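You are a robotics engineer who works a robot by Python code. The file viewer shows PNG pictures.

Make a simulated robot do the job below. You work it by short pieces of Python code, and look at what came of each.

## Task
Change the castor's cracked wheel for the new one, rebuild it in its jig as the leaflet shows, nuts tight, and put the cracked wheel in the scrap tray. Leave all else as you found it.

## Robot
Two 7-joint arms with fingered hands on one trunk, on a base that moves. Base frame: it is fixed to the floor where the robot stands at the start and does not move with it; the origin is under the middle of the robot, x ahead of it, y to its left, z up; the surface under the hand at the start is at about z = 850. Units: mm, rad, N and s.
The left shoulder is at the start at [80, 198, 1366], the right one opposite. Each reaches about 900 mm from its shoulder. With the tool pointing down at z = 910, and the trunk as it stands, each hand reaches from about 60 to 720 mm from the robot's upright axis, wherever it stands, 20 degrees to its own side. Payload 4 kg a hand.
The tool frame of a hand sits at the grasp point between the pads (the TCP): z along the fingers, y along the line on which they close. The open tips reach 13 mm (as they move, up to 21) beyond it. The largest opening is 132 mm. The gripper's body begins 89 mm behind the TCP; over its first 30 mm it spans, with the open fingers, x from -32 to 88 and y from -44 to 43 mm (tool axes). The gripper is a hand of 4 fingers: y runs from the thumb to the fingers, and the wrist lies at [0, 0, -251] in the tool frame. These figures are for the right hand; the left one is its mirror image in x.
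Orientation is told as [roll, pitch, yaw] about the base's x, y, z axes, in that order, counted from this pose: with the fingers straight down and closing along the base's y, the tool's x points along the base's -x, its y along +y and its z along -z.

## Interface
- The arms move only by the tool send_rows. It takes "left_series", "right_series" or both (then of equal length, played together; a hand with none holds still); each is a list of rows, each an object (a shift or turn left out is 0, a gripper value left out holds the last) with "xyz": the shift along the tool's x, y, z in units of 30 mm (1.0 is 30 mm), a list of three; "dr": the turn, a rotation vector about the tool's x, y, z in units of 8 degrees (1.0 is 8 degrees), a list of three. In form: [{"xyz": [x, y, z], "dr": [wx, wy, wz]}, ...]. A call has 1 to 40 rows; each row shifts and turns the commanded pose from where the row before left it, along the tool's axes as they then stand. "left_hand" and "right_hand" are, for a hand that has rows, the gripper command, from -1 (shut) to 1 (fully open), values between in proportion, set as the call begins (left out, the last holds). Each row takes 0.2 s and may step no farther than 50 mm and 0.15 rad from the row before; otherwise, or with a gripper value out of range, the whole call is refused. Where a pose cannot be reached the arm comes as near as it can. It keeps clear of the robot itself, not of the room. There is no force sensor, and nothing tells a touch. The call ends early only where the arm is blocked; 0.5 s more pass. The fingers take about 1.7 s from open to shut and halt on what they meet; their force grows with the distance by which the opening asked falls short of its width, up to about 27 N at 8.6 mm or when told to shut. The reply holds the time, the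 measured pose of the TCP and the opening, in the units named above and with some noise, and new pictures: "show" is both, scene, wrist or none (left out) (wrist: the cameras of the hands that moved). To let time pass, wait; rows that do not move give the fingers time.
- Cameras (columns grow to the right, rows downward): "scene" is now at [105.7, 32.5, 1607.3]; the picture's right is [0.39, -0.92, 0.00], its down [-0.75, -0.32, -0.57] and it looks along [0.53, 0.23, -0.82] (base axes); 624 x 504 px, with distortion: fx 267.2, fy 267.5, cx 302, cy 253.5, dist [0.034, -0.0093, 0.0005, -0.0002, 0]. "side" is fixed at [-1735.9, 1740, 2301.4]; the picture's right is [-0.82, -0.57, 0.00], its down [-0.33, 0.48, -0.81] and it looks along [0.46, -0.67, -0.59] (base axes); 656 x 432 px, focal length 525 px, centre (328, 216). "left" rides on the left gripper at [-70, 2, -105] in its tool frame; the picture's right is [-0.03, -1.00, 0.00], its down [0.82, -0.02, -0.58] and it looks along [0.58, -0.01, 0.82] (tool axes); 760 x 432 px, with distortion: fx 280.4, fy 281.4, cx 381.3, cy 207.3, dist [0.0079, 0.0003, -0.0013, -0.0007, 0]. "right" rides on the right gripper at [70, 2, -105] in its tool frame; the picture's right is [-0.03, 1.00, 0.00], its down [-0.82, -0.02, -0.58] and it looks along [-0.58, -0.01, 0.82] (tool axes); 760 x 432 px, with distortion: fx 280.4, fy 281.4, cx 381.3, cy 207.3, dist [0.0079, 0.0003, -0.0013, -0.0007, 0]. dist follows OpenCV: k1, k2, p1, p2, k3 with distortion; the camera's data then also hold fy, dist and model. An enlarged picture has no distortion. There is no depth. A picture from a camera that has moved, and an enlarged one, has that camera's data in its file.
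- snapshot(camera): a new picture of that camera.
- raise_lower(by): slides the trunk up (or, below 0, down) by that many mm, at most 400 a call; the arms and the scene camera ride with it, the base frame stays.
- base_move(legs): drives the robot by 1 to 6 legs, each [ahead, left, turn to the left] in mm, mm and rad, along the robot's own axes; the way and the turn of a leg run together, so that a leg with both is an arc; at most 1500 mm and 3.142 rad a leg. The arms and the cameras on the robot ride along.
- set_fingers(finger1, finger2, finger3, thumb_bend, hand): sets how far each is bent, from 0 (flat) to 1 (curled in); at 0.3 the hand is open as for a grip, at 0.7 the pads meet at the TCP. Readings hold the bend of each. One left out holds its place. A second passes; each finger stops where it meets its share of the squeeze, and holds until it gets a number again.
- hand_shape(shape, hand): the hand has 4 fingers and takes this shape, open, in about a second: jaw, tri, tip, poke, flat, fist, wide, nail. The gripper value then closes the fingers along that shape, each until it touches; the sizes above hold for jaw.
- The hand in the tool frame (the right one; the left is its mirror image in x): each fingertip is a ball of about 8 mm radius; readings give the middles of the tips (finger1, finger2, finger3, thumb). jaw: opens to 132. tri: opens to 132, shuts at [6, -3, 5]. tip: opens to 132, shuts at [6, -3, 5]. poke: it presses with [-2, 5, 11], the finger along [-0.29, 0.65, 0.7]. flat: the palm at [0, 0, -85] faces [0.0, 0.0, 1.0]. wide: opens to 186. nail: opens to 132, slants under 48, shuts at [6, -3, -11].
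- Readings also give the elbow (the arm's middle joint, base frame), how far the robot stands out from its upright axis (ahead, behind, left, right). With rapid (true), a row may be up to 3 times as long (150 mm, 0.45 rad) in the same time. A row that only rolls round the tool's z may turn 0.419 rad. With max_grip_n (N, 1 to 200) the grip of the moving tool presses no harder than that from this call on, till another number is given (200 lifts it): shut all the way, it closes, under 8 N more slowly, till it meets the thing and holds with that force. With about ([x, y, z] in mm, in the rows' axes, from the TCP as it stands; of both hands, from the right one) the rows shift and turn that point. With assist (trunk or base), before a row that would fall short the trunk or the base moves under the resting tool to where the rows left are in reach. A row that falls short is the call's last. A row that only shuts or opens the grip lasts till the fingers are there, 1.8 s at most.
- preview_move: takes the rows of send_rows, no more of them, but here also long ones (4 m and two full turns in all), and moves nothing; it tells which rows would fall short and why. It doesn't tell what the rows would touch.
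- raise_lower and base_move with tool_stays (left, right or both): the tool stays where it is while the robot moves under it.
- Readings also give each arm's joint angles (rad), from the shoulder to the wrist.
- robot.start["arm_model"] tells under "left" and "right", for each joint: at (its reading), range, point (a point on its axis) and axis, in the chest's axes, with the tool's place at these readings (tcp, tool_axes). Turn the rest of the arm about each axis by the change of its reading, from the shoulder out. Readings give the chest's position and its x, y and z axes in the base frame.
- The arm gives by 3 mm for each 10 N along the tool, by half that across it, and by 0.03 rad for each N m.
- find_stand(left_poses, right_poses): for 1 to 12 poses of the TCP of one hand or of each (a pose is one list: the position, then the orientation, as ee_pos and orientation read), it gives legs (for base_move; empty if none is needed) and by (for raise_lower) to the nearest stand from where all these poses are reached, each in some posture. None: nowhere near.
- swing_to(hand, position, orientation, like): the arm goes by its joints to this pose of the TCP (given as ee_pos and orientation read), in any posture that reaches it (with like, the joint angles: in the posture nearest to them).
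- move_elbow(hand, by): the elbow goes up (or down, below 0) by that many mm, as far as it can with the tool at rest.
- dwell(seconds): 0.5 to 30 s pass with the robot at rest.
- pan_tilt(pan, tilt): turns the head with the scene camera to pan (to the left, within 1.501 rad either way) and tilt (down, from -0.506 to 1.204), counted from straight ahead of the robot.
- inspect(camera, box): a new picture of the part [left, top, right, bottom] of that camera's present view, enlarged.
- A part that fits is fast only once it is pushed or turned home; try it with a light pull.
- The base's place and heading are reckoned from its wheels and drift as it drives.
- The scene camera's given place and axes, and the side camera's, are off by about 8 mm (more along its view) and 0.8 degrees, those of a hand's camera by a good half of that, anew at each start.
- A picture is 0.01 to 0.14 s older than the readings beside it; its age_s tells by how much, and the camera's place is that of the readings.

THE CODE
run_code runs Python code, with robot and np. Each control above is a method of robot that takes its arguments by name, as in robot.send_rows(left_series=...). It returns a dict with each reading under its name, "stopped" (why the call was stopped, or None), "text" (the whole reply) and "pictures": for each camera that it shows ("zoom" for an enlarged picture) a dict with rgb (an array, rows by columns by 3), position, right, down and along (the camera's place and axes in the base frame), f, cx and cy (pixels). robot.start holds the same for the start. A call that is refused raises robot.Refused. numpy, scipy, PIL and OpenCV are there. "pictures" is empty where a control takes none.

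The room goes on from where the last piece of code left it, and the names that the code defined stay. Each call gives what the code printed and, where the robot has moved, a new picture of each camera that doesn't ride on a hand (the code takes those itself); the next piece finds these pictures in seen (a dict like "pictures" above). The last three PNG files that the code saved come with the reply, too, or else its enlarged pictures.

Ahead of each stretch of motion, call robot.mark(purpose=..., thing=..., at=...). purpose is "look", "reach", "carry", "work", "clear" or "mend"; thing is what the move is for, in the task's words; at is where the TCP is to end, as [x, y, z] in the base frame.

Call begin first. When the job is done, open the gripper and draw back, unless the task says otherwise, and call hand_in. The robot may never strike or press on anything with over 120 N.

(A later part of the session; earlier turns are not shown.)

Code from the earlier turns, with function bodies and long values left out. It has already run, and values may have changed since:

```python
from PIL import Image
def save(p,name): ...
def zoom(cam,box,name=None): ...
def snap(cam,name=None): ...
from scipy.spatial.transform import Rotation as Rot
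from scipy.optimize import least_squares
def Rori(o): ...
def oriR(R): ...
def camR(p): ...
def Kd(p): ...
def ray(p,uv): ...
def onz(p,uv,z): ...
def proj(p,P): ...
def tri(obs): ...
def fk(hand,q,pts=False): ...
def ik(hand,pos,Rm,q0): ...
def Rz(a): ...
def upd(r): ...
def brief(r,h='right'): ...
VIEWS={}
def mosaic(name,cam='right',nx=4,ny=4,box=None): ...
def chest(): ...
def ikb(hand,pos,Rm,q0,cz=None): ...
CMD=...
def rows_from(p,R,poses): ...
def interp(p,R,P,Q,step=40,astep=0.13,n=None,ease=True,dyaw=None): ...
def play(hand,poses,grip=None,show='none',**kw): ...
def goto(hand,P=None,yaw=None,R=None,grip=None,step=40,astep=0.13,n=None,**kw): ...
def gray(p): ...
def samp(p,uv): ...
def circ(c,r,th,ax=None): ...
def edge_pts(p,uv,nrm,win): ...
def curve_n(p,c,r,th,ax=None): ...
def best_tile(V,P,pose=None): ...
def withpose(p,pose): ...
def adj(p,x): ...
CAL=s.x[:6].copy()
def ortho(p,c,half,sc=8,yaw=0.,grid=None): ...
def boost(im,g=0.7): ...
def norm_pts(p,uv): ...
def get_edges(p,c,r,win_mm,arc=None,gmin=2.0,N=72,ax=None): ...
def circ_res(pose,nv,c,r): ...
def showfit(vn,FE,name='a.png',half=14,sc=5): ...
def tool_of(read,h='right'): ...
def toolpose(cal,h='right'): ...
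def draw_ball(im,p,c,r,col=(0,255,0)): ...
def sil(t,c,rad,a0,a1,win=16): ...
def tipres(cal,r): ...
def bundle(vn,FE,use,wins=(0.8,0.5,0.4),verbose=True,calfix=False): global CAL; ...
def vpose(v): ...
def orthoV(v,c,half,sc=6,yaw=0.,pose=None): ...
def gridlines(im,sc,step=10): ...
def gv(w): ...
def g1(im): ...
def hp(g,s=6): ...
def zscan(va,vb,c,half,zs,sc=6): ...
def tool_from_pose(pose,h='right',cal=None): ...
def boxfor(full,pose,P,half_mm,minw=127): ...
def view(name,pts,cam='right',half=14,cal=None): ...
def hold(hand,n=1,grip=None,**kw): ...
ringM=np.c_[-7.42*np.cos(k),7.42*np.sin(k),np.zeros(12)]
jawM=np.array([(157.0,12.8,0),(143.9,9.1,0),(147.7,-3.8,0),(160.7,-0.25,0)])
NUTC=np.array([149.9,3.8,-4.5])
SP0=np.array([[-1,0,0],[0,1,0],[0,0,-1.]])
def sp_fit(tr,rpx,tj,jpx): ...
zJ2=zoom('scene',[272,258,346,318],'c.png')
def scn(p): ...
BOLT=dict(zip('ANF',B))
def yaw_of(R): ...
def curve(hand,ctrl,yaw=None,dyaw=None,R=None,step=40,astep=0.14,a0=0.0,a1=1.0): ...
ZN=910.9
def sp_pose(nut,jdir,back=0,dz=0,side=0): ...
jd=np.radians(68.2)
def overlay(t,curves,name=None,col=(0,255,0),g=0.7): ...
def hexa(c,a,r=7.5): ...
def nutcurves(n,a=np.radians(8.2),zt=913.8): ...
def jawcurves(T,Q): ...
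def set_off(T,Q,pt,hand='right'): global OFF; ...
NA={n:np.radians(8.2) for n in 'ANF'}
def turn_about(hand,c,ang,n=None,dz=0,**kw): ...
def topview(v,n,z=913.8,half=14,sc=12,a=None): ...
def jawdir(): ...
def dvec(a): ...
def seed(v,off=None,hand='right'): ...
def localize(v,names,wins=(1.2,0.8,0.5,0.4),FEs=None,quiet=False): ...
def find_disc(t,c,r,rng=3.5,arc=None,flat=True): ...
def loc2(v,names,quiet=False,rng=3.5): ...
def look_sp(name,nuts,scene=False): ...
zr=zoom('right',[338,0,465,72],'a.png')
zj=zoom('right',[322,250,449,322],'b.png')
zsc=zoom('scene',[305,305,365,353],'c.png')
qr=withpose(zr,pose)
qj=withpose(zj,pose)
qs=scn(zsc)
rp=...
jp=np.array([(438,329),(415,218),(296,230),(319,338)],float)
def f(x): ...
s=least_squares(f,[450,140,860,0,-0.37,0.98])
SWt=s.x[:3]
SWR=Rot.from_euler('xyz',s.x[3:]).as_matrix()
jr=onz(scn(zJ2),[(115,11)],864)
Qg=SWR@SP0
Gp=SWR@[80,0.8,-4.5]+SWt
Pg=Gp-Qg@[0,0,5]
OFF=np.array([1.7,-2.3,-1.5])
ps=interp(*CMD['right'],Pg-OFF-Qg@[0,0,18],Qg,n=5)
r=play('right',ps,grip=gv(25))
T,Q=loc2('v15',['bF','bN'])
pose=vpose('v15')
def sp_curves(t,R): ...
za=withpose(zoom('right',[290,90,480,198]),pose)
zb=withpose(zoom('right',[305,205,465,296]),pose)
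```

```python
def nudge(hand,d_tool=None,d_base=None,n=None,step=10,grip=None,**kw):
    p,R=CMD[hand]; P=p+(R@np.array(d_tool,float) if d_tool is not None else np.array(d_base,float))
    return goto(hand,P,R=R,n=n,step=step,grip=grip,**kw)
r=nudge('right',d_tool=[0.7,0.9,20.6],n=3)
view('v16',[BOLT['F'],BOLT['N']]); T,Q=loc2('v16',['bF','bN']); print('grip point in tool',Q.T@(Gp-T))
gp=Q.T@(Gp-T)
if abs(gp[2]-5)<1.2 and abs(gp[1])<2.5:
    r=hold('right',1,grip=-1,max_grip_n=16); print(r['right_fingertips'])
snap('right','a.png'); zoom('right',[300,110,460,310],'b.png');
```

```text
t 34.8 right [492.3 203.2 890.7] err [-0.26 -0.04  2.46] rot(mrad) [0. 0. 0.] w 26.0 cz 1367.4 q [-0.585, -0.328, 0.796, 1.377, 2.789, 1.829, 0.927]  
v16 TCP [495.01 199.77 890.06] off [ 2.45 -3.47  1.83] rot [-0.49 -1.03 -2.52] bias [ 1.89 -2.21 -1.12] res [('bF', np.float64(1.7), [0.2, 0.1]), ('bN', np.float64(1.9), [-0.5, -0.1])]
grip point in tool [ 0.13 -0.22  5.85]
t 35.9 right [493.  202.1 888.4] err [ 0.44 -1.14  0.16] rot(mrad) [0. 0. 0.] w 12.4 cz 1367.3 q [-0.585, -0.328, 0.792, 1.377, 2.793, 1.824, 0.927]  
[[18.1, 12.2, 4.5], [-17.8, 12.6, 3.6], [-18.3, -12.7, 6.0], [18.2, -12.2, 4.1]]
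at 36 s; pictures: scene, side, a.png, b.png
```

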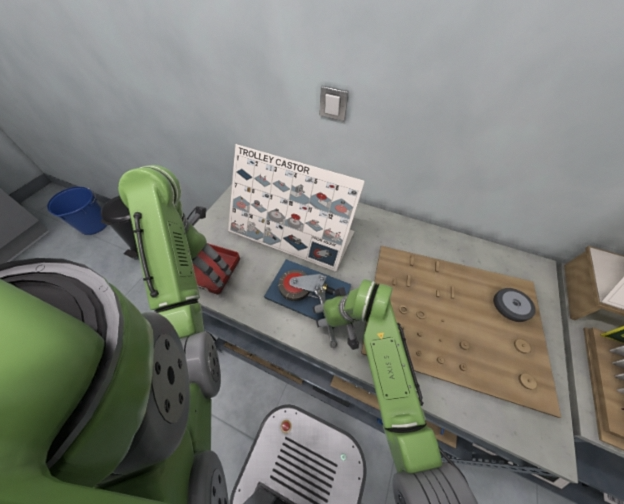

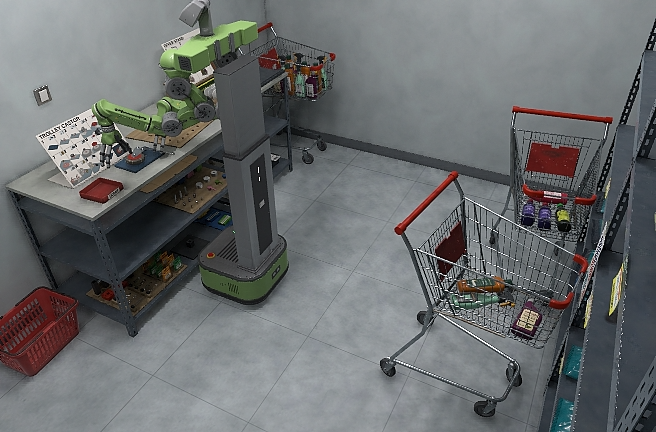

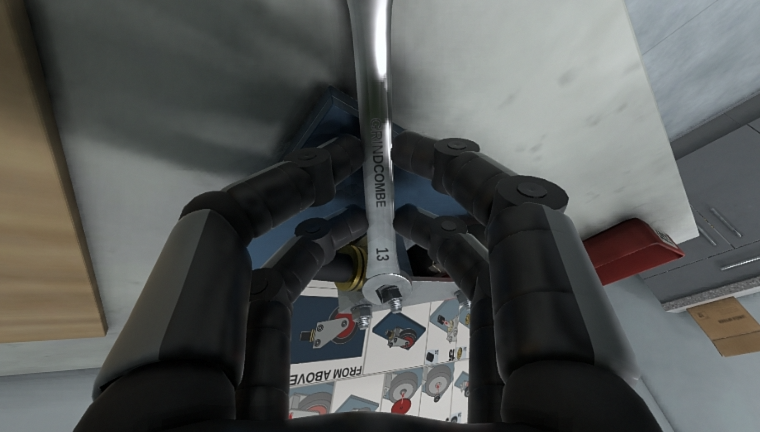

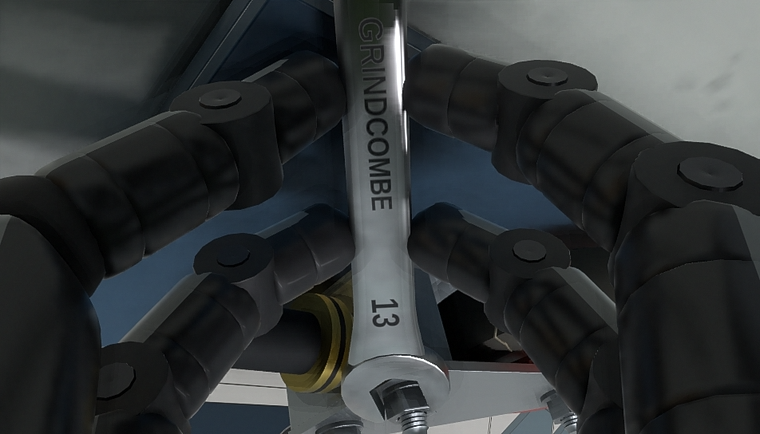

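```python
def about_path(hand,pt,Pto,Qto,n):
    """move tool point pt straight to Pto (command frame) while the tool turns to Qto"""
    p,R=CMD[hand]; return [(a-b@pt,b) for a,b in interp(p+R@pt,R,np.array(Pto,float),Qto,n=n)]
NUTT=np.array([-69.9,3.0,5.3]); OFF=np.array([1.8,-2.8,-0.5])
P,Q=sp_pose('N',jd,back=23,dz=3)
robot.mark(purpose='carry',thing='spanner to the near nut',at=P.tolist())
r=play('right',about_path('right',NUTT,P+Q@NUTT,Q,6),max_grip_n=24); print(r['right_fingertips'])
view('v17',[BOLT['F']-[0,0,4],BOLT['N']-[0,0,4]]); T,Q=loc2('v17',['bF','bN'])
za=zoom('right',[290,105,480,213]); zb=zoom('right',[315,230,455,310])
Image.fromarray(boost(za['rgb'])).save('a.png'); Image.fromarray(boost(zb['rgb'])).save('b.png')
zc=zoom('scene',[295,280,380,350],'c.png')
```

```text
t 37.8 right [494.3 186.2 918.2] err [-0.21  0.02 -1.5 ] rot(mrad) [ 2. -1.  1.] w 11.3 cz 1366.7 q [-0.682, -0.152, 1.005, 1.009, 2.262, 2.36, 0.606]  
[[18.4, 12.5, 3.7], [-18.1, 12.2, 3.6], [-16.9, -12.0, 5.2], [18.7, -10.9, 3.6]]
v17 TCP [497.15 182.99 918.45] off [ 2.64 -3.19 -1.25] rot [ 1.94 -2.01  3.13] bias [ 0.99 -1.2  -1.05] res [('bF', np.float64(2.4), [1.6, 0.0]), ('bN', np.float64(1.8), [-1.4, -0.0])]
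at 38 s; pictures: scene, side, a.png, b.png, c.png
```

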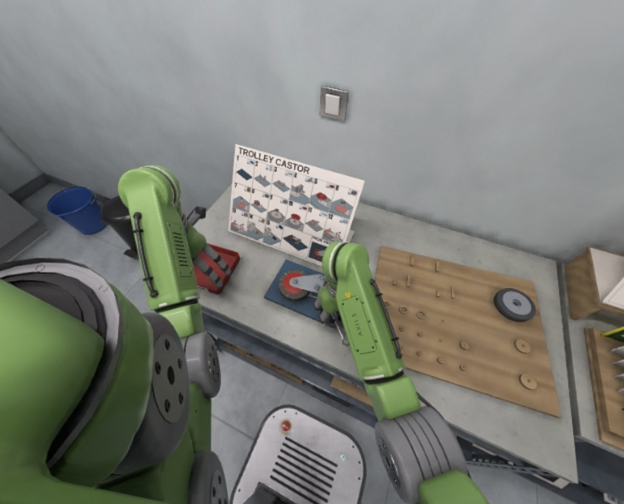

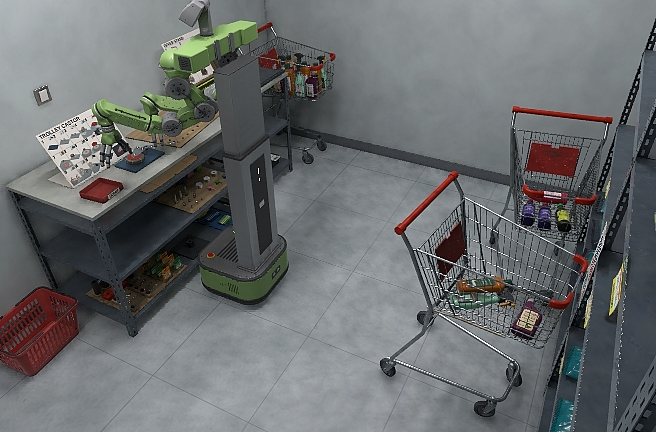

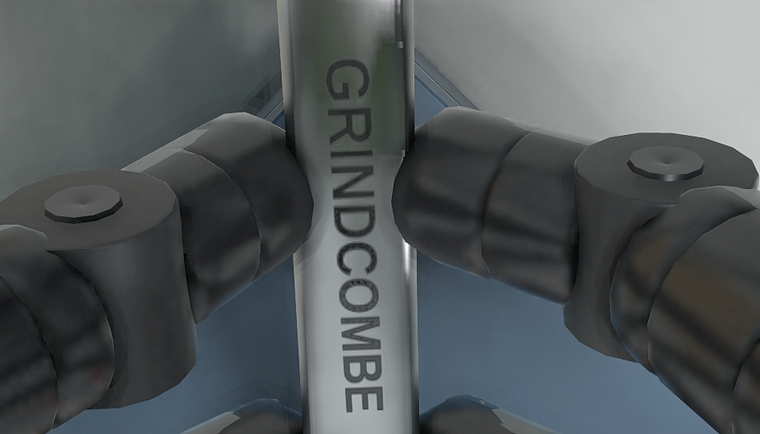

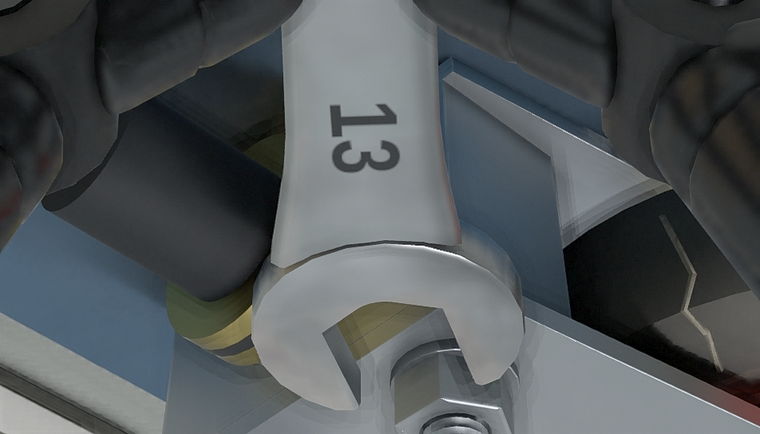

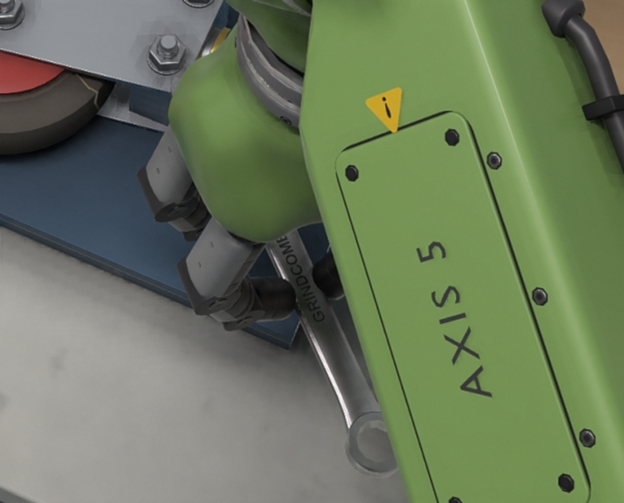

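```python
txtM=np.array([(46.8,0.4,-2.5),(87.5,1.1,-2.5),(113.3,1.1,-2.5),(122.7,1.2,-2.5)])
def sp_fit2(obs,x0=(80,0,1,0,0,0),ringworld=None):
    def f(x):
        R=Rot.from_rotvec(x[3:]).as_matrix()@SP0; res=[]
        for t,M,uv,w in obs: res.append(w*(proj(withpose(t,toolpose(CAL)),np.array(M)@R.T+x[:3])-np.array(uv,float)).ravel())
        if ringworld is not None:
            ts,uv,T,Q=ringworld; res.append(0.5*(proj(ts,T+Q@x[:3])-uv))
        return np.concatenate(res)
    s=least_squares(f,x0); R=Rot.from_rotvec(s.x[3:]).as_matrix()@SP0
    print('ring',s.x[:3],'rot deg',np.degrees(s.x[3:]),'rms',s.fun.std(),'nut centre',R@NUTC+s.x[:3],'handle at pads',R@[62,0.6,-4.5]+s.x[:3],R@[98,1,-4.5]+s.x[:3]); print(s.fun)
    return s.x[:3],R
SPt,SPR=sp_fit2([(za,txtM[:2],[(348,58),(365,413)],0.5),(zb,txtM[2:],[(364,103),(366,175)],0.5),(zb,jawM,[(474,385),(443,308),(322,334),(357,405)],1)],ringworld=(scn(zc),(374,442),T,Q))
NUTT=SPR@NUTC+SPt; print(T+Q@NUTT-[*BOLT['N'][:2],ZN])
```

```text
ring [80.89  1.58 -4.97] rot deg [1.13 1.39 0.97] rms 1.2106045531085137 nut centre [-68.9    2.7    3.23] handle at pads [19.02  1.02  1.04] [-16.97   0.8    1.92]
[ 1.26  0.24 -0.14 -0.24 -0.34 -0.82 -0.19 -2.59  0.25 -1.29  0.    2.02 -0.14  0.34 -0.08  0.41  1.87 -2.79]
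[ -8.24 -22.59   4.51]
at 38 s; pictures: none, as the robot has not moved
```

```python
JAWA=np.radians(14.5); set_off(T,Q,NUTT); ZN=911.6
robot.mark(purpose='work',thing='loosen the near nut',at=sp_pose('N',jd)[0].tolist())
P,Q=sp_pose('N',jd,back=18.5)
r=goto('right',P,R=Q,n=2)
T,Q=look_sp('v18',['F','N'])
```

```text
OFF [ 2.47 -3.06 -1.07]
t 38.7 right [496.5 190.1 915. ] err [-0.27 -0.89 -0.89] rot(mrad) [0. 0. 2.] w 11.3 cz 1366.7 q [-0.686, -0.126, 0.984, 0.991, 2.271, 2.344, 0.604]  
v18 TCP [499.69 187.82 914.56] off [ 2.92 -3.17 -1.33] rot [0.1  0.45 2.02] bias [ 0.29 -0.81 -0.83] res [('bF', np.float64(2.4), [0.9, 0.6]), ('bN', np.float64(1.7), [-0.6, -0.5])]
jaw along -18.4 side -0.3 up -0.3
at 39 s; pictures: scene, side, a.png
```

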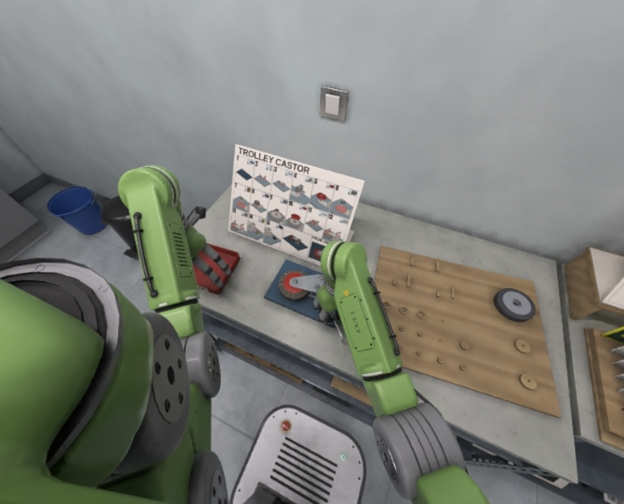

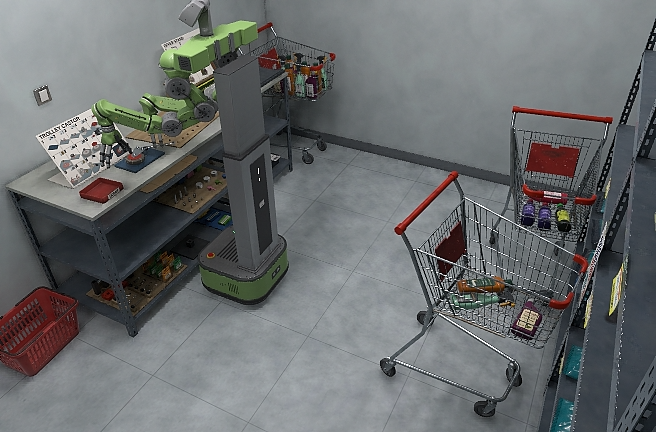

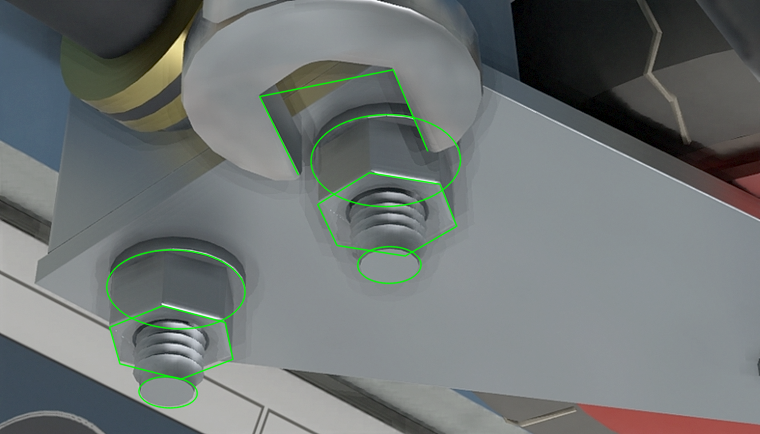

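```python
def jaw_px_check():
    pass
set_off(T,Q,NUTT)
P,Q=sp_pose('N',jd,back=9)
r=goto('right',P,R=Q,n=3)
T,Q=look_sp('v19',['F','N'])
```

```text
OFF [ 2.8  -3.09 -1.34]
t 40.3 right [500.  200.6 915.9] err [ 0.03  0.77 -0.27] rot(mrad) [ 0.  0. -0.] w 11.2 cz 1366.7 q [-0.695, -0.086, 0.962, 0.969, 2.278, 2.335, 0.621]  
v19 TCP [502.46 197.09 914.83] off [ 2.5  -2.75 -1.34] rot [-0.32 -0.08  0.13] bias [ 1.51 -2.32 -1.46] res [('bF', np.float64(2.4), [0.7, 0.4]), ('bN', np.float64(1.5), [-1.0, -0.6])]
jaw along -8.8 side 0.4 up -0.0
at 40 s; pictures: scene, side, a.png
```

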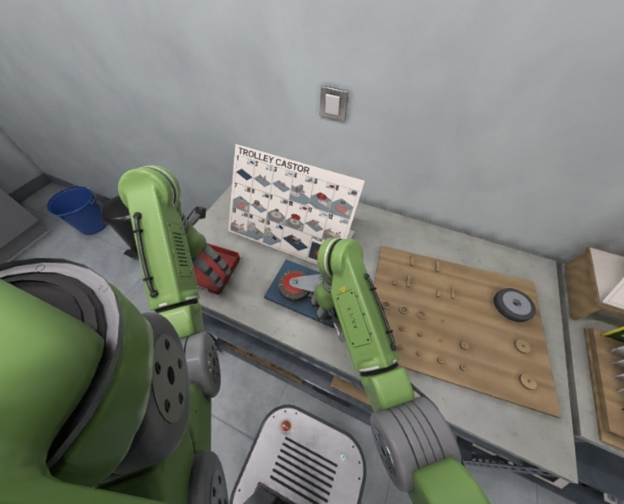

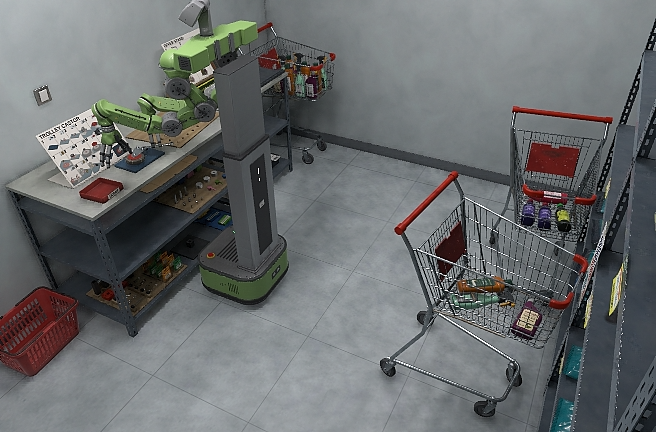

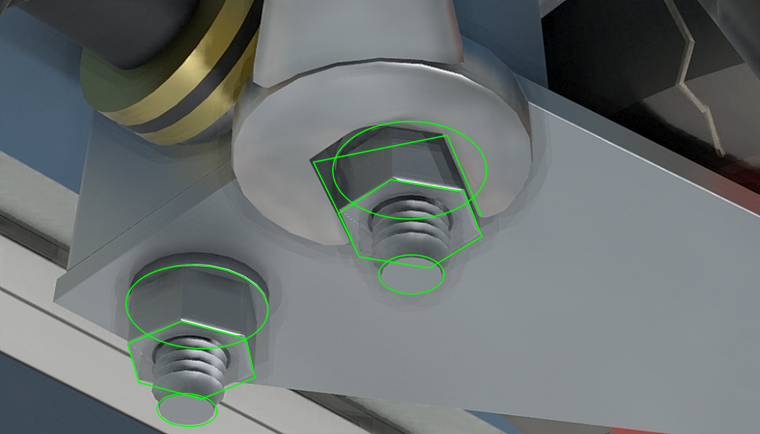

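```python
OFF=np.array([2.5,-2.9,-1.3])
P,Q=sp_pose('N',jd,back=0.8)
PIV=np.array([*BOLT['N'][:2],0])-OFF
ps=interp(*CMD['right'],P,Q,n=2)
for a in (2.5,5,7):
    A=Rz(np.radians(a)); c=PIV*[1,1,0]; ps.append((c+A@(P-c),A@Q))
r=play('right',ps); print(r['right_fingertips'])
T,Q=look_sp('v20',['F','N'])
Image.fromarray(np.hstack([topview(v,'N') for v in ['v19','v20']])).save('b.png')
```

```text
t 41.6 right [511.3 202.8 916. ] err [ 0.64 -0.15 -0.13] rot(mrad) [-3.  1. -0.] w 11.3 cz 1366.7 q [-0.681, -0.047, 0.955, 0.923, 2.292, 2.313, 0.501]  
[[18.4, 12.5, 3.7], [-18.1, 12.2, 3.6], [-17.6, -12.3, 3.9], [18.7, -10.9, 3.6]]
v20 TCP [512.78 199.75 915.33] off [ 2.12 -3.2  -0.79] rot [ 0.95 -1.96 -2.87] bias [ 1.6  -1.61 -0.8 ] res [('bF', np.float64(2.3), [0.2, -0.5]), ('bN', np.float64(1.9), [-0.4, 0.5])]
jaw along -1.2 side 0.1 up 0.6
at 42 s; pictures: scene, side, a.png, b.png
```

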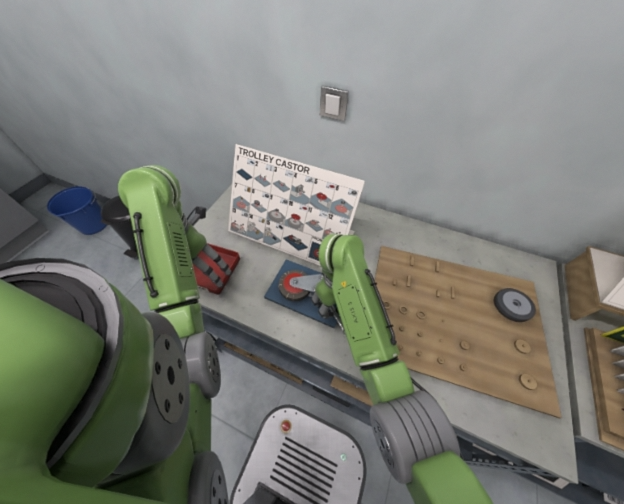

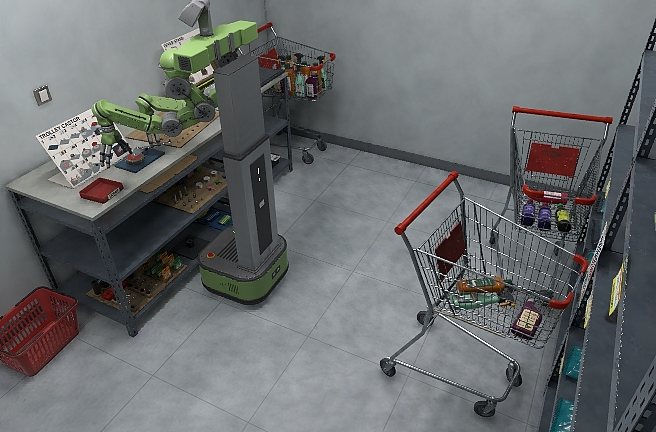

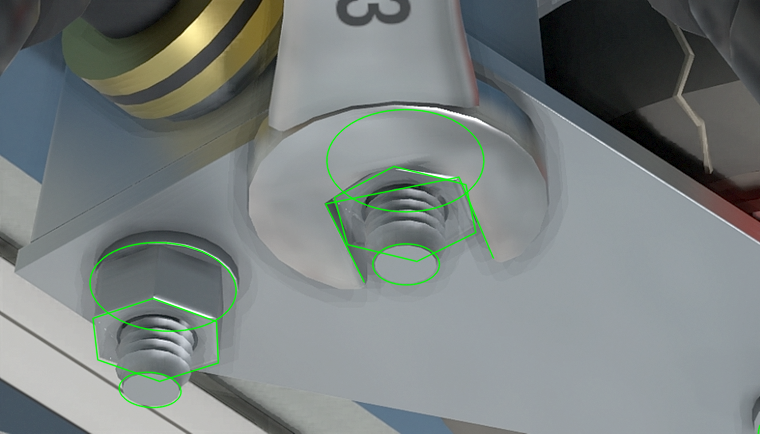

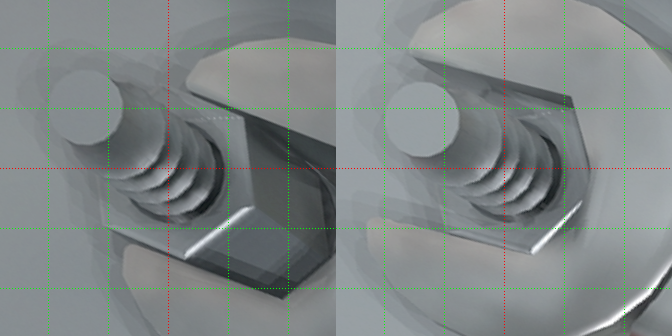

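```python
r=turn_about('right',PIV,np.radians(43),n=6)
NA['N']=np.radians(8.2+49)
jA=np.radians(8.2)
p,R=CMD['right']; d=dvec(jawdir())
P,Q=sp_pose('A',jA,back=20,dz=1)
robot.mark(purpose='carry',thing='spanner to the axle nut',at=P.tolist())
def chain(hand,*fs):
    CM=[a.copy() for a in CMD[hand]]; ps=[]
    for f_ in fs:
        q=f_(); ps+=q; CMD[hand]=[q[-1][0].copy(),q[-1][1].copy()]
    CMD[hand]=CM; return ps
def curve_pt(hand,pt,ctrl,**kw):
    """like curve, but for the tool point pt"""
    CM=[a.copy() for a in CMD[hand]]; CMD[hand]=[CM[0]+CM[1]@pt,CM[1]]
    ps=curve(hand,ctrl,**kw); CMD[hand]=CM
    return [(a-b@pt,b) for a,b in ps]
J0=p+R@NUTT; J1=P+Q@NUTT
ps=chain('right',lambda:interp(p,R,p-19*d,R,n=2),lambda:curve_pt('right',NUTT,[J0-40*d+[0,0,25],J1-45*dvec(jA)+[0,-40,30],J1],yaw=jA-JAWA,step=25))
J=np.array([a+b@NUTT+OFF for a,b in ps]); print(np.c_[J,np.linalg.norm(J[:,:2]-BOLT['N'][:2],axis=1),np.array([a for a,b in ps])])
print(robot.preview_move(right_series=rows_from(*CMD['right'],ps))['text'])
```

```text
t 43.1 right [560.4 196.8 915.7] err [-1.14 -1.33 -0.43] rot(mrad) [-1. -1.  0.] w 11.3 cz 1370.9 q [-0.597, 0.077, 0.962, 0.719, 2.372, 2.185, -0.251]  
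[[549.59 253.15 911.6   10.3  566.03 189.76 916.13]
 [554.08 244.78 911.6   19.8  570.52 181.38 916.13]
 [554.74 242.34 915.6   22.26 566.59 177.81 920.13]
 [549.93 241.38 923.26  21.49 552.44 175.51 927.79]
 [542.07 244.35 927.64  18.08 535.12 178.44 932.17]
 [534.05 248.76 930.25  17.19 517.74 184.1  934.77]
 [526.26 254.01 931.83  20.2  500.85 191.88 936.35]
 [518.86 259.95 932.64  25.96 484.77 201.56 937.17]
 [511.98 266.53 932.78  33.02 469.81 213.04 937.31]
 [505.83 273.78 932.25  40.57 456.32 226.24 936.78]
 [500.69 281.7  931.01  48.14 444.73 241.05 935.54]
 [497.02 290.23 928.98  55.31 435.61 257.31 933.51]
 [495.35 299.15 926.14  61.65 429.59 274.61 930.67]
 [496.05 307.94 922.62  66.77 427.13 292.31 927.14]
 [499.02 316.07 918.69  70.62 428.2  309.69 923.21]
 [503.76 323.25 914.62  73.5  432.31 326.3  919.15]
 [506.61 326.48 912.6   74.7  435.34 334.25 917.13]]
every row is in reach
right fingertips at the last pose, as now bent (base frame): [[418.0, 347.0, 913.0], [454.0, 343.0, 913.0], [452.0, 319.0, 912.0], [415.0, 325.0, 913.0]]
at 43 s; pictures: scene, side
```

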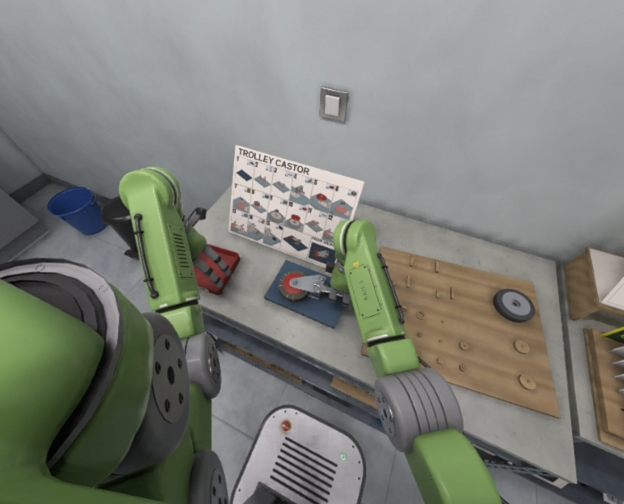

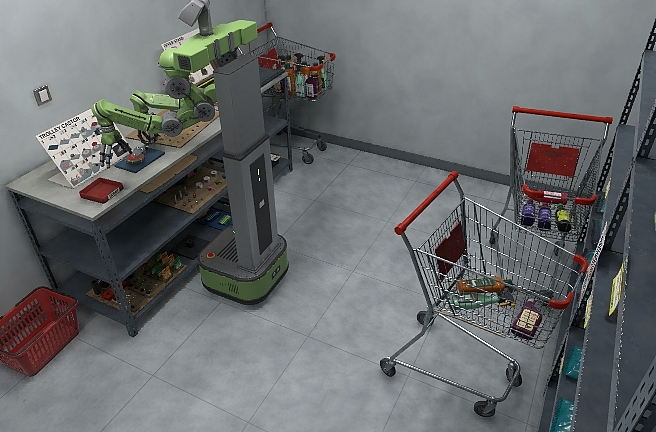

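```python
r=play('right',ps)
jd=jA
T,Q=look_sp('v21',['N','A'],scene=True)
```

```text
t 46.9 right [433.5 335.2 918.4] err [-1.84  0.95  1.27] rot(mrad) [-5.  5. -5.] w 11.4 cz 1372.4 q [-0.967, 0.382, 0.494, 0.927, 2.318, 2.274, 1.984]  
v21 TCP [435.05 332.5  918.52] off [-0.29 -1.76  1.39] rot [-7.49  4.04 -4.23] bias [ 0.76 -1.95 -0.28] res [('bN', np.float64(2.2), [-0.2, 0.2]), ('bA', np.float64(2.0), [-0.0, -0.1])]
jaw along -22.7 side 1.2 up 3.5
at 47 s; pictures: scene, side, a.png, b.png
```

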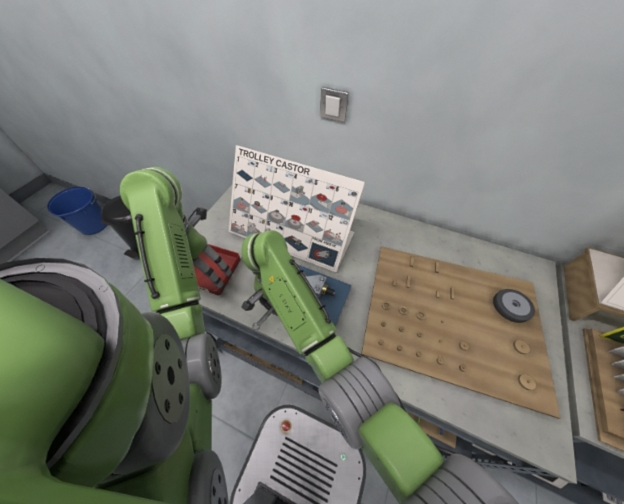

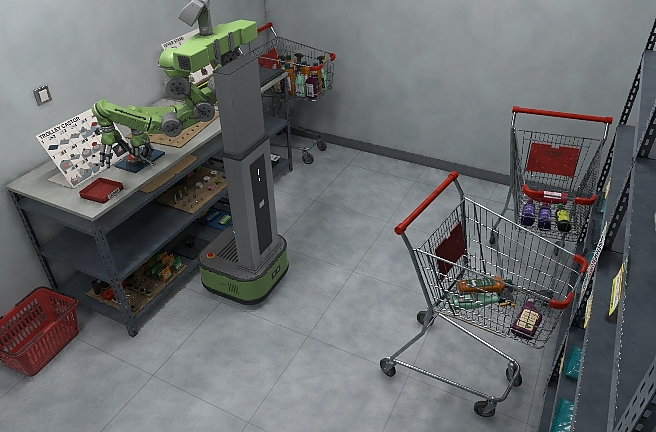

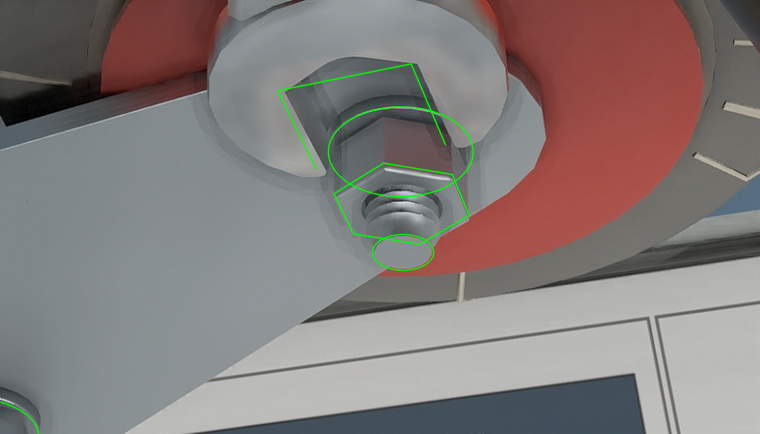

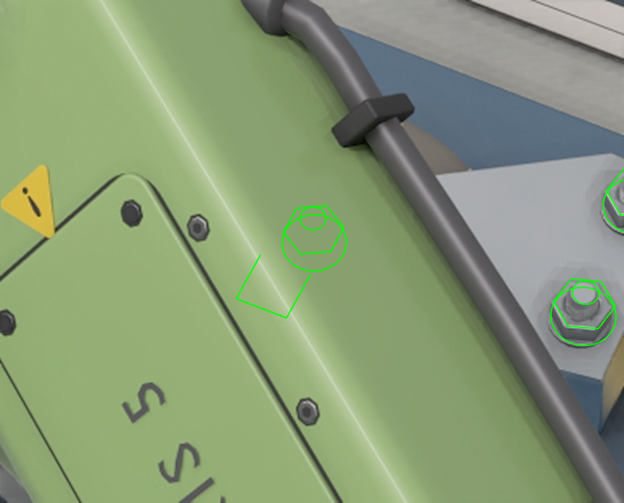

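```python
SPt=SPt+[-0.2,0.5,0]; NUTT=SPR@NUTC+SPt
set_off(T,Q,NUTT)
robot.mark(purpose='work',thing='loosen the axle nut',at=sp_pose('A',jd)[0].tolist())
P,Q=sp_pose('A',jd,back=17,dz=0.3)
r=goto('right',P,R=Q,n=2)
T,Q=look_sp('v22',['N','A'])
```

```text
OFF [-0.32 -2.07  1.15]
t 47.7 right [439.8 332.3 912.3] err [-1.07 -1.08 -1.68] rot(mrad) [-1. -2.  1.] w 11.4 cz 1372.4 q [-0.956, 0.384, 0.48, 0.93, 2.334, 2.248, 1.988]  
v22 TCP [440.2  330.68 913.65] off [-0.67 -2.7  -0.33] rot [-2.24 -2.54  0.3 ] bias [ 0.87 -1.84 -1.15] res [('bN', np.float64(2.3), [0.2, -0.5]), ('bA', np.float64(1.9), [-0.4, 0.4])]
jaw along -17.4 side -0.6 up -1.0
at 48 s; pictures: scene, side, a.png
```

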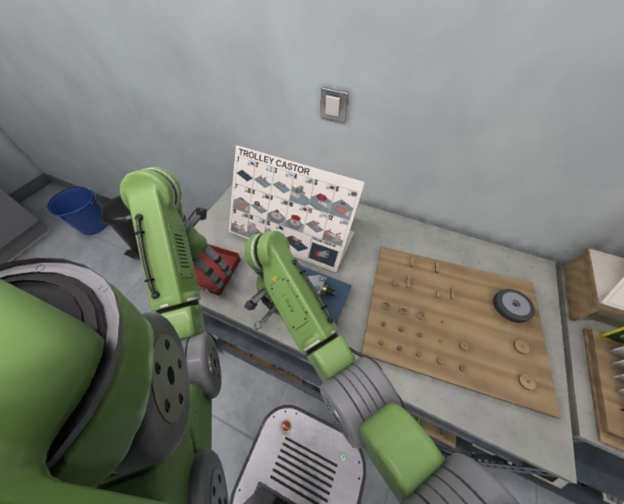

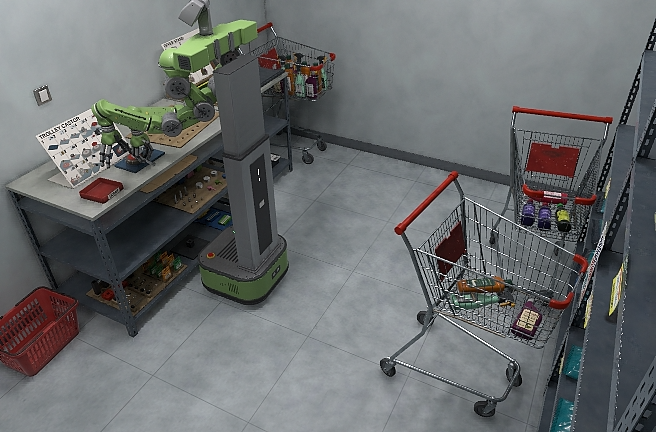

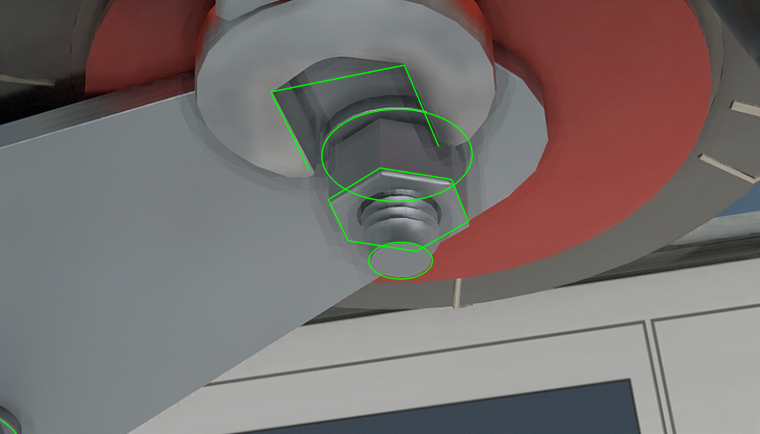

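```python
set_off(T,Q,NUTT)
P1,Q=sp_pose('A',jd,back=16.5,dz=0.3); P,Q=sp_pose('A',jd,back=8.5,dz=0.2)
r=play('right',[(P1,Q)]+interp(P1,Q,P,Q,n=2))
T,Q=look_sp('v23',['N','A'])
```

```text
OFF [-0.66 -2.69 -0.15]
t 48.5 right [448.4 336.2 914.8] err [-1.23  0.99 -0.37] rot(mrad) [-0. -2.  1.] w 11.4 cz 1372.4 q [-0.941, 0.41, 0.468, 0.911, 2.34, 2.236, 1.979]  
v23 TCP [447.09 332.97 915.63] off [-2.54 -2.24  0.46] rot [  8.92  -2.23 -13.5 ] bias [-1.54 -0.78  0.29] res [('bN', np.float64(0.7), [-9.7, -6.8]), ('bA', np.float64(1.3), [4.2, 1.6])]
jaw along -10.5 side -0.2 up 0.9
at 49 s; pictures: scene, side, a.png
```

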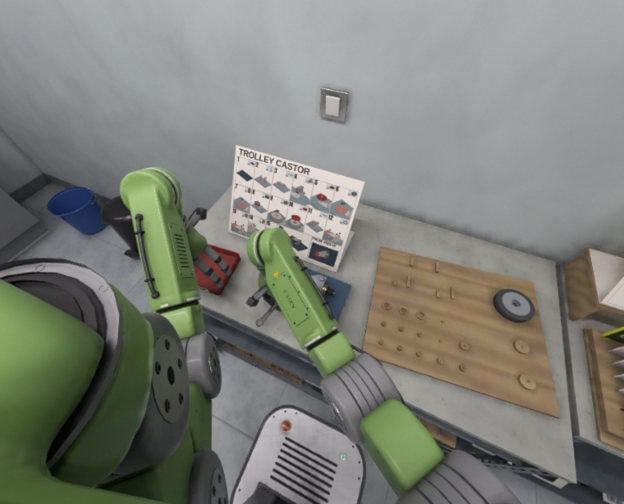

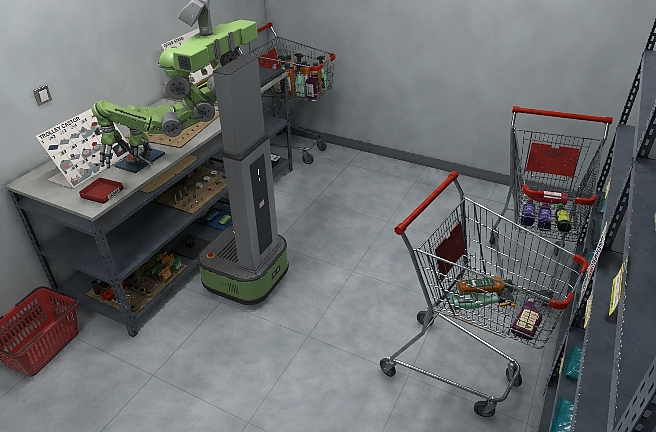

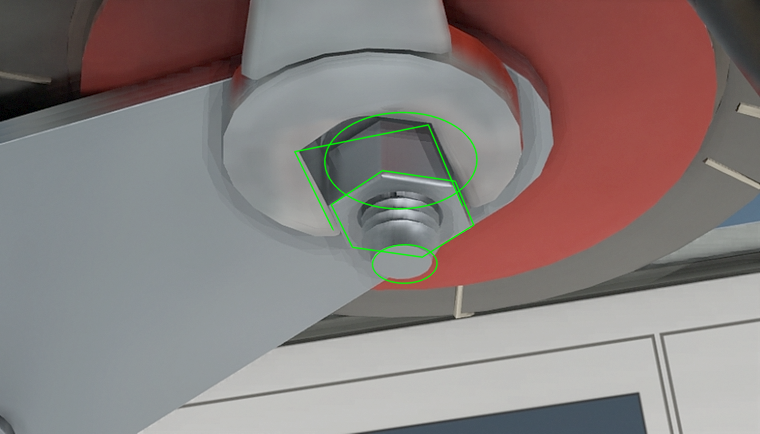

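```python
P,Q=sp_pose('A',jd,back=0.8,dz=0.2)
PIV=np.array([*BOLT['A'][:2],0])-OFF
ps=interp(*CMD['right'],P,Q,n=2)
for a in (3,8,16,24,32,40,48):
    A=Rz(np.radians(a)); c=PIV*[1,1,0]; ps.append((c+A@(P-c),A@Q))
r=play('right',ps); print(r['right_fingertips'])
NA['A']=np.radians(8.2+47)
T,Q=look_sp('v24',['A'])
save(VIEWS['v24']['full'],'b.png')
```

```text
t 50.9 right [476.3 278.8 914.6] err [-0.87 -4.2  -0.57] rot(mrad) [-1. -5. -2.] w 4.9 cz 1370.9 q [-0.841, 0.206, 0.679, 0.932, 2.307, 2.281, 1.012]  
[[18.7, 6.0, 2.9], [-17.6, 5.3, 2.9], [-18.0, -2.1, 1.1], [18.1, -0.7, -0.3]]
v24 TCP [476.66 279.77 914.27] off [-0.51 -3.24 -0.9 ] rot [-0.51 -4.55  1.5 ] bias [-0.14 -0.03 -0.55] res [('bA', np.float64(2.2), [0.2, 0.1])]
jaw along -1.1 side -0.3 up -0.4
at 51 s; pictures: scene, side, a.png, b.png
```

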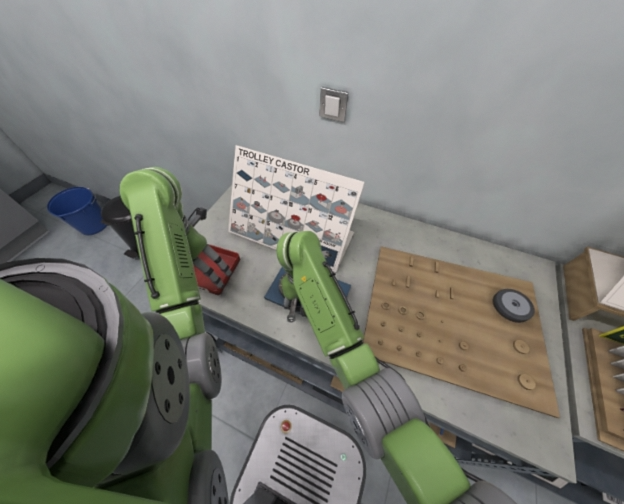

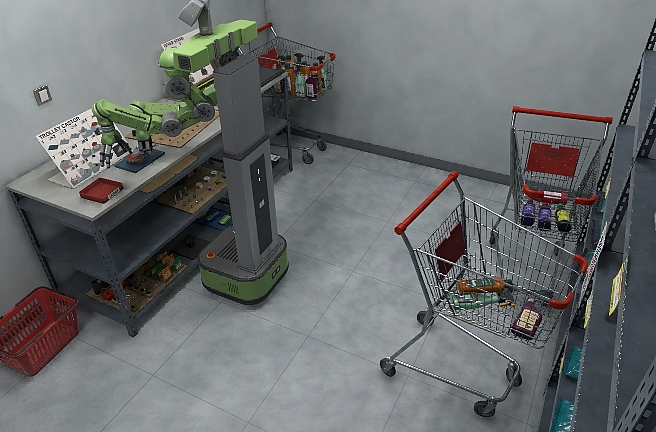

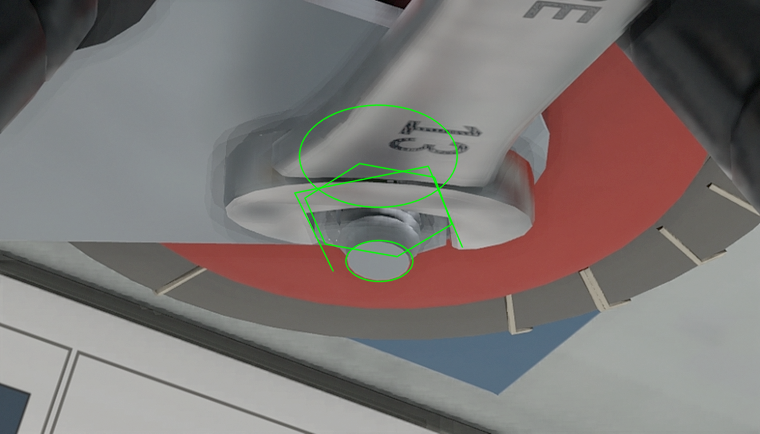

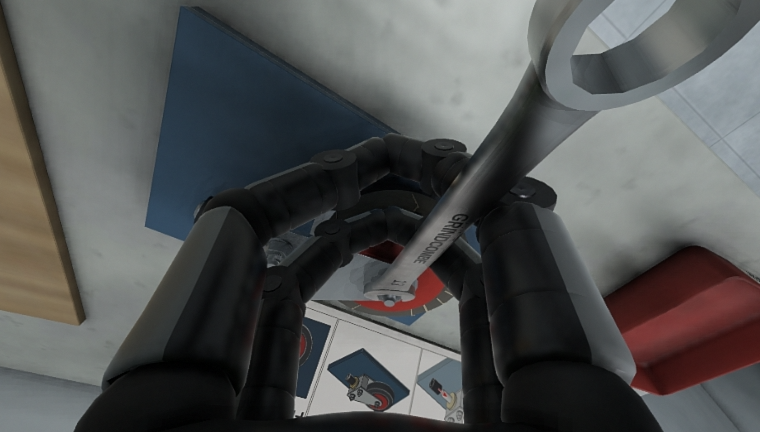

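```python
zs1=zoom('side',[105,125,175,180],'a.png'); zsc=zoom('scene',[260,270,340,335],'b.png'); zr=zoom('right',[440,0,760,182],'c.png'); zj=zoom('right',[330,190,550,315])
```

```text
at 51 s; pictures: a.png, b.png, c.png
```

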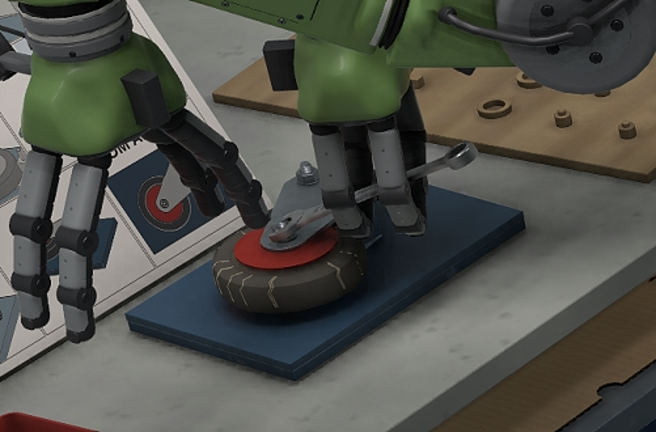

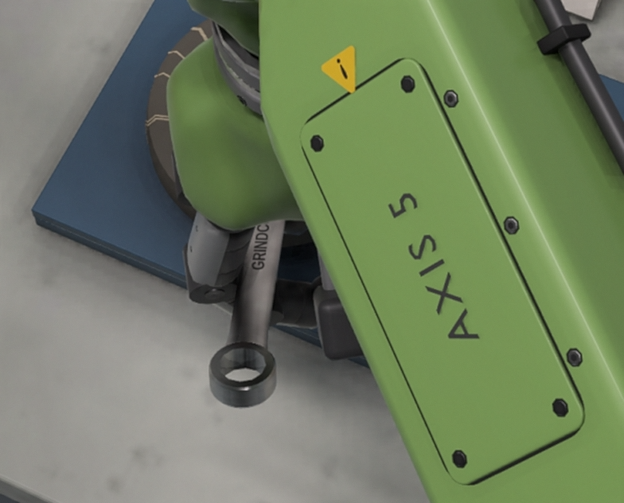

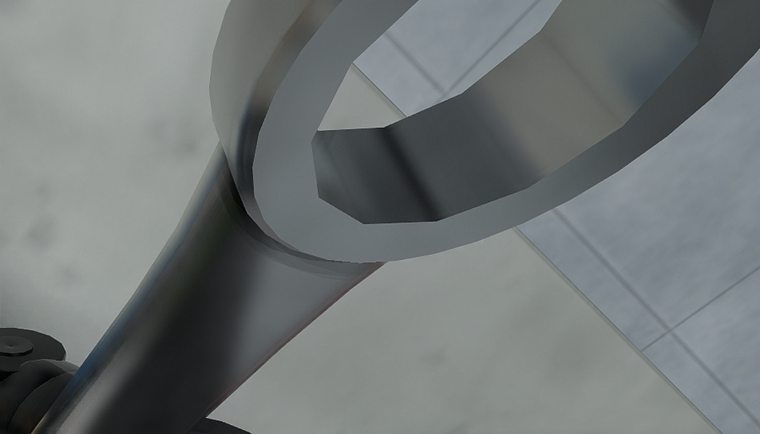

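```python
pose=vpose('v24'); qr=withpose(zr,pose); qj=withpose(zj,pose); qs=scn(zsc); qt=withpose(VIEWS['v24']['tiles'][0],pose)
save(zj,'a.png')
print('ring tri',tri([(qs,(243,362)),(qr,(540,60))]))
rp=np.array([(354,64),(314,135),(319,196),(364,223),(437,221),(528,188),(622,129)],float)
best=None
for k0 in range(12):
    idx=[(k0-i)%12 for i in range(7)]
    def f(x):
        R=Rot.from_euler('xyz',x[3:]).as_matrix()
        return np.r_[(proj(qr,ringM[idx]@R.T+x[:3])-rp).ravel()*0.3,(proj(qs,x[:3])-[243,362]),(proj(qt,txtM[2:]@R.T+x[:3])-[(443,125),(420,157)]).ravel()*.5,(R@NUTC+x[:3]-[*BOLT['A'][:2],912])/3]
    s=least_squares(f,[410,270,980,0,0.5,0.45])
    if best is None or s.cost<best[0].cost: best=(s,k0)
s,k0=best; SWt=s.x[:3]; SWR=Rot.from_euler('xyz',s.x[3:]).as_matrix()
print(k0,s.cost,SWt,np.degrees(s.x[3:]),'jaw',SWR@NUTC+SWt,s.fun)
T,Q=tool_from_pose(pose)
for u in (0,40,62,80,98,120): print(u,Q.T@(SWR@[u,0.8,-4.5]+SWt-T))
overlay(qj,sp_curves(SWt,SWR),'b.png');
```

```text
ring tri (array([406.27, 259.69, 984.55]), array([0.39, 0.39]))
9 26.07977428690873 [406.73 261.78 981.73] [-4.99 24.5  27.75] jaw [524.1  327.37 915.19] [-0.09 -1.82 -1.43  1.73 -1.08  0.6  -0.95  0.63 -0.61  0.14  0.02 -0.31  1.59 -1.99 -4.89 -2.22  0.93  0.71 -1.05 -0.75 -0.77 -0.65  1.06]
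0 [ 65.67  33.82 -63.63]
40 [ 30.41  25.05 -46.9 ]
62 [ 11.01  20.23 -37.71]
80 [ -4.86  16.28 -30.18]
98 [-20.72  12.33 -22.66]
120 [-40.12   7.51 -13.46]
at 51 s; pictures: a.png, b.png
```

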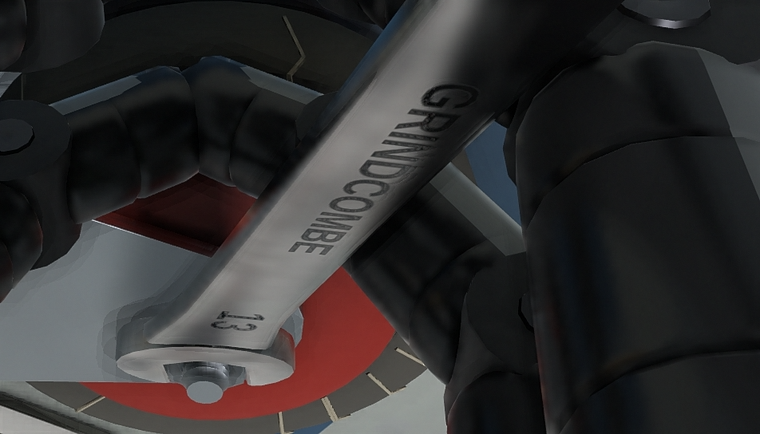

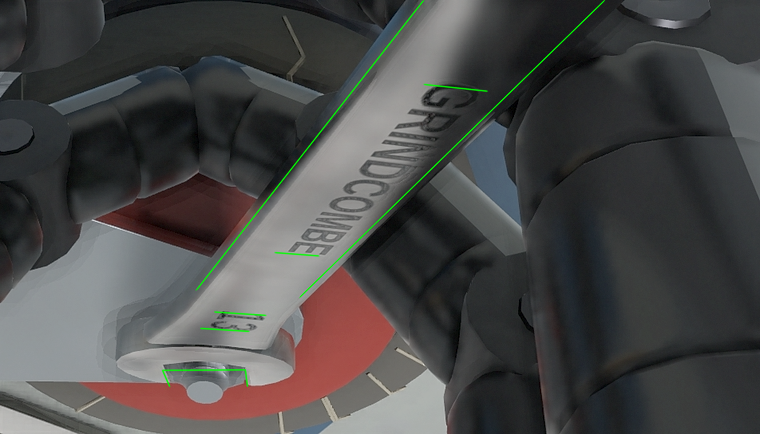

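```python
robot.mark(purpose='mend',thing='spanner',at=(PIV*[1,1,0]+Rz(np.radians(-13))@(CMD['right'][0]-PIV*[1,1,0])+[0,0,4]).tolist())
r=turn_about('right',PIV,np.radians(-13),n=4,dz=4); print(r['right_fingertips'])
snap('right','a.png'); zoom('side',[105,125,175,180],'b.png');
```

```text
t 52.5 right [468.4 294.3 920.2] err [ 0.98 -1.18  1.03] rot(mrad) [-4.  1.  4.] w 0.2 cz 1370.9 q [-0.871, 0.257, 0.634, 0.934, 2.295, 2.306, 1.25]  
[[17.5, 8.0, 5.8], [-17.8, 9.6, 4.9], [-18.1, -4.5, 4.8], [19.1, -4.9, 4.1]]
at 53 s; pictures: scene, side, a.png, b.png
```

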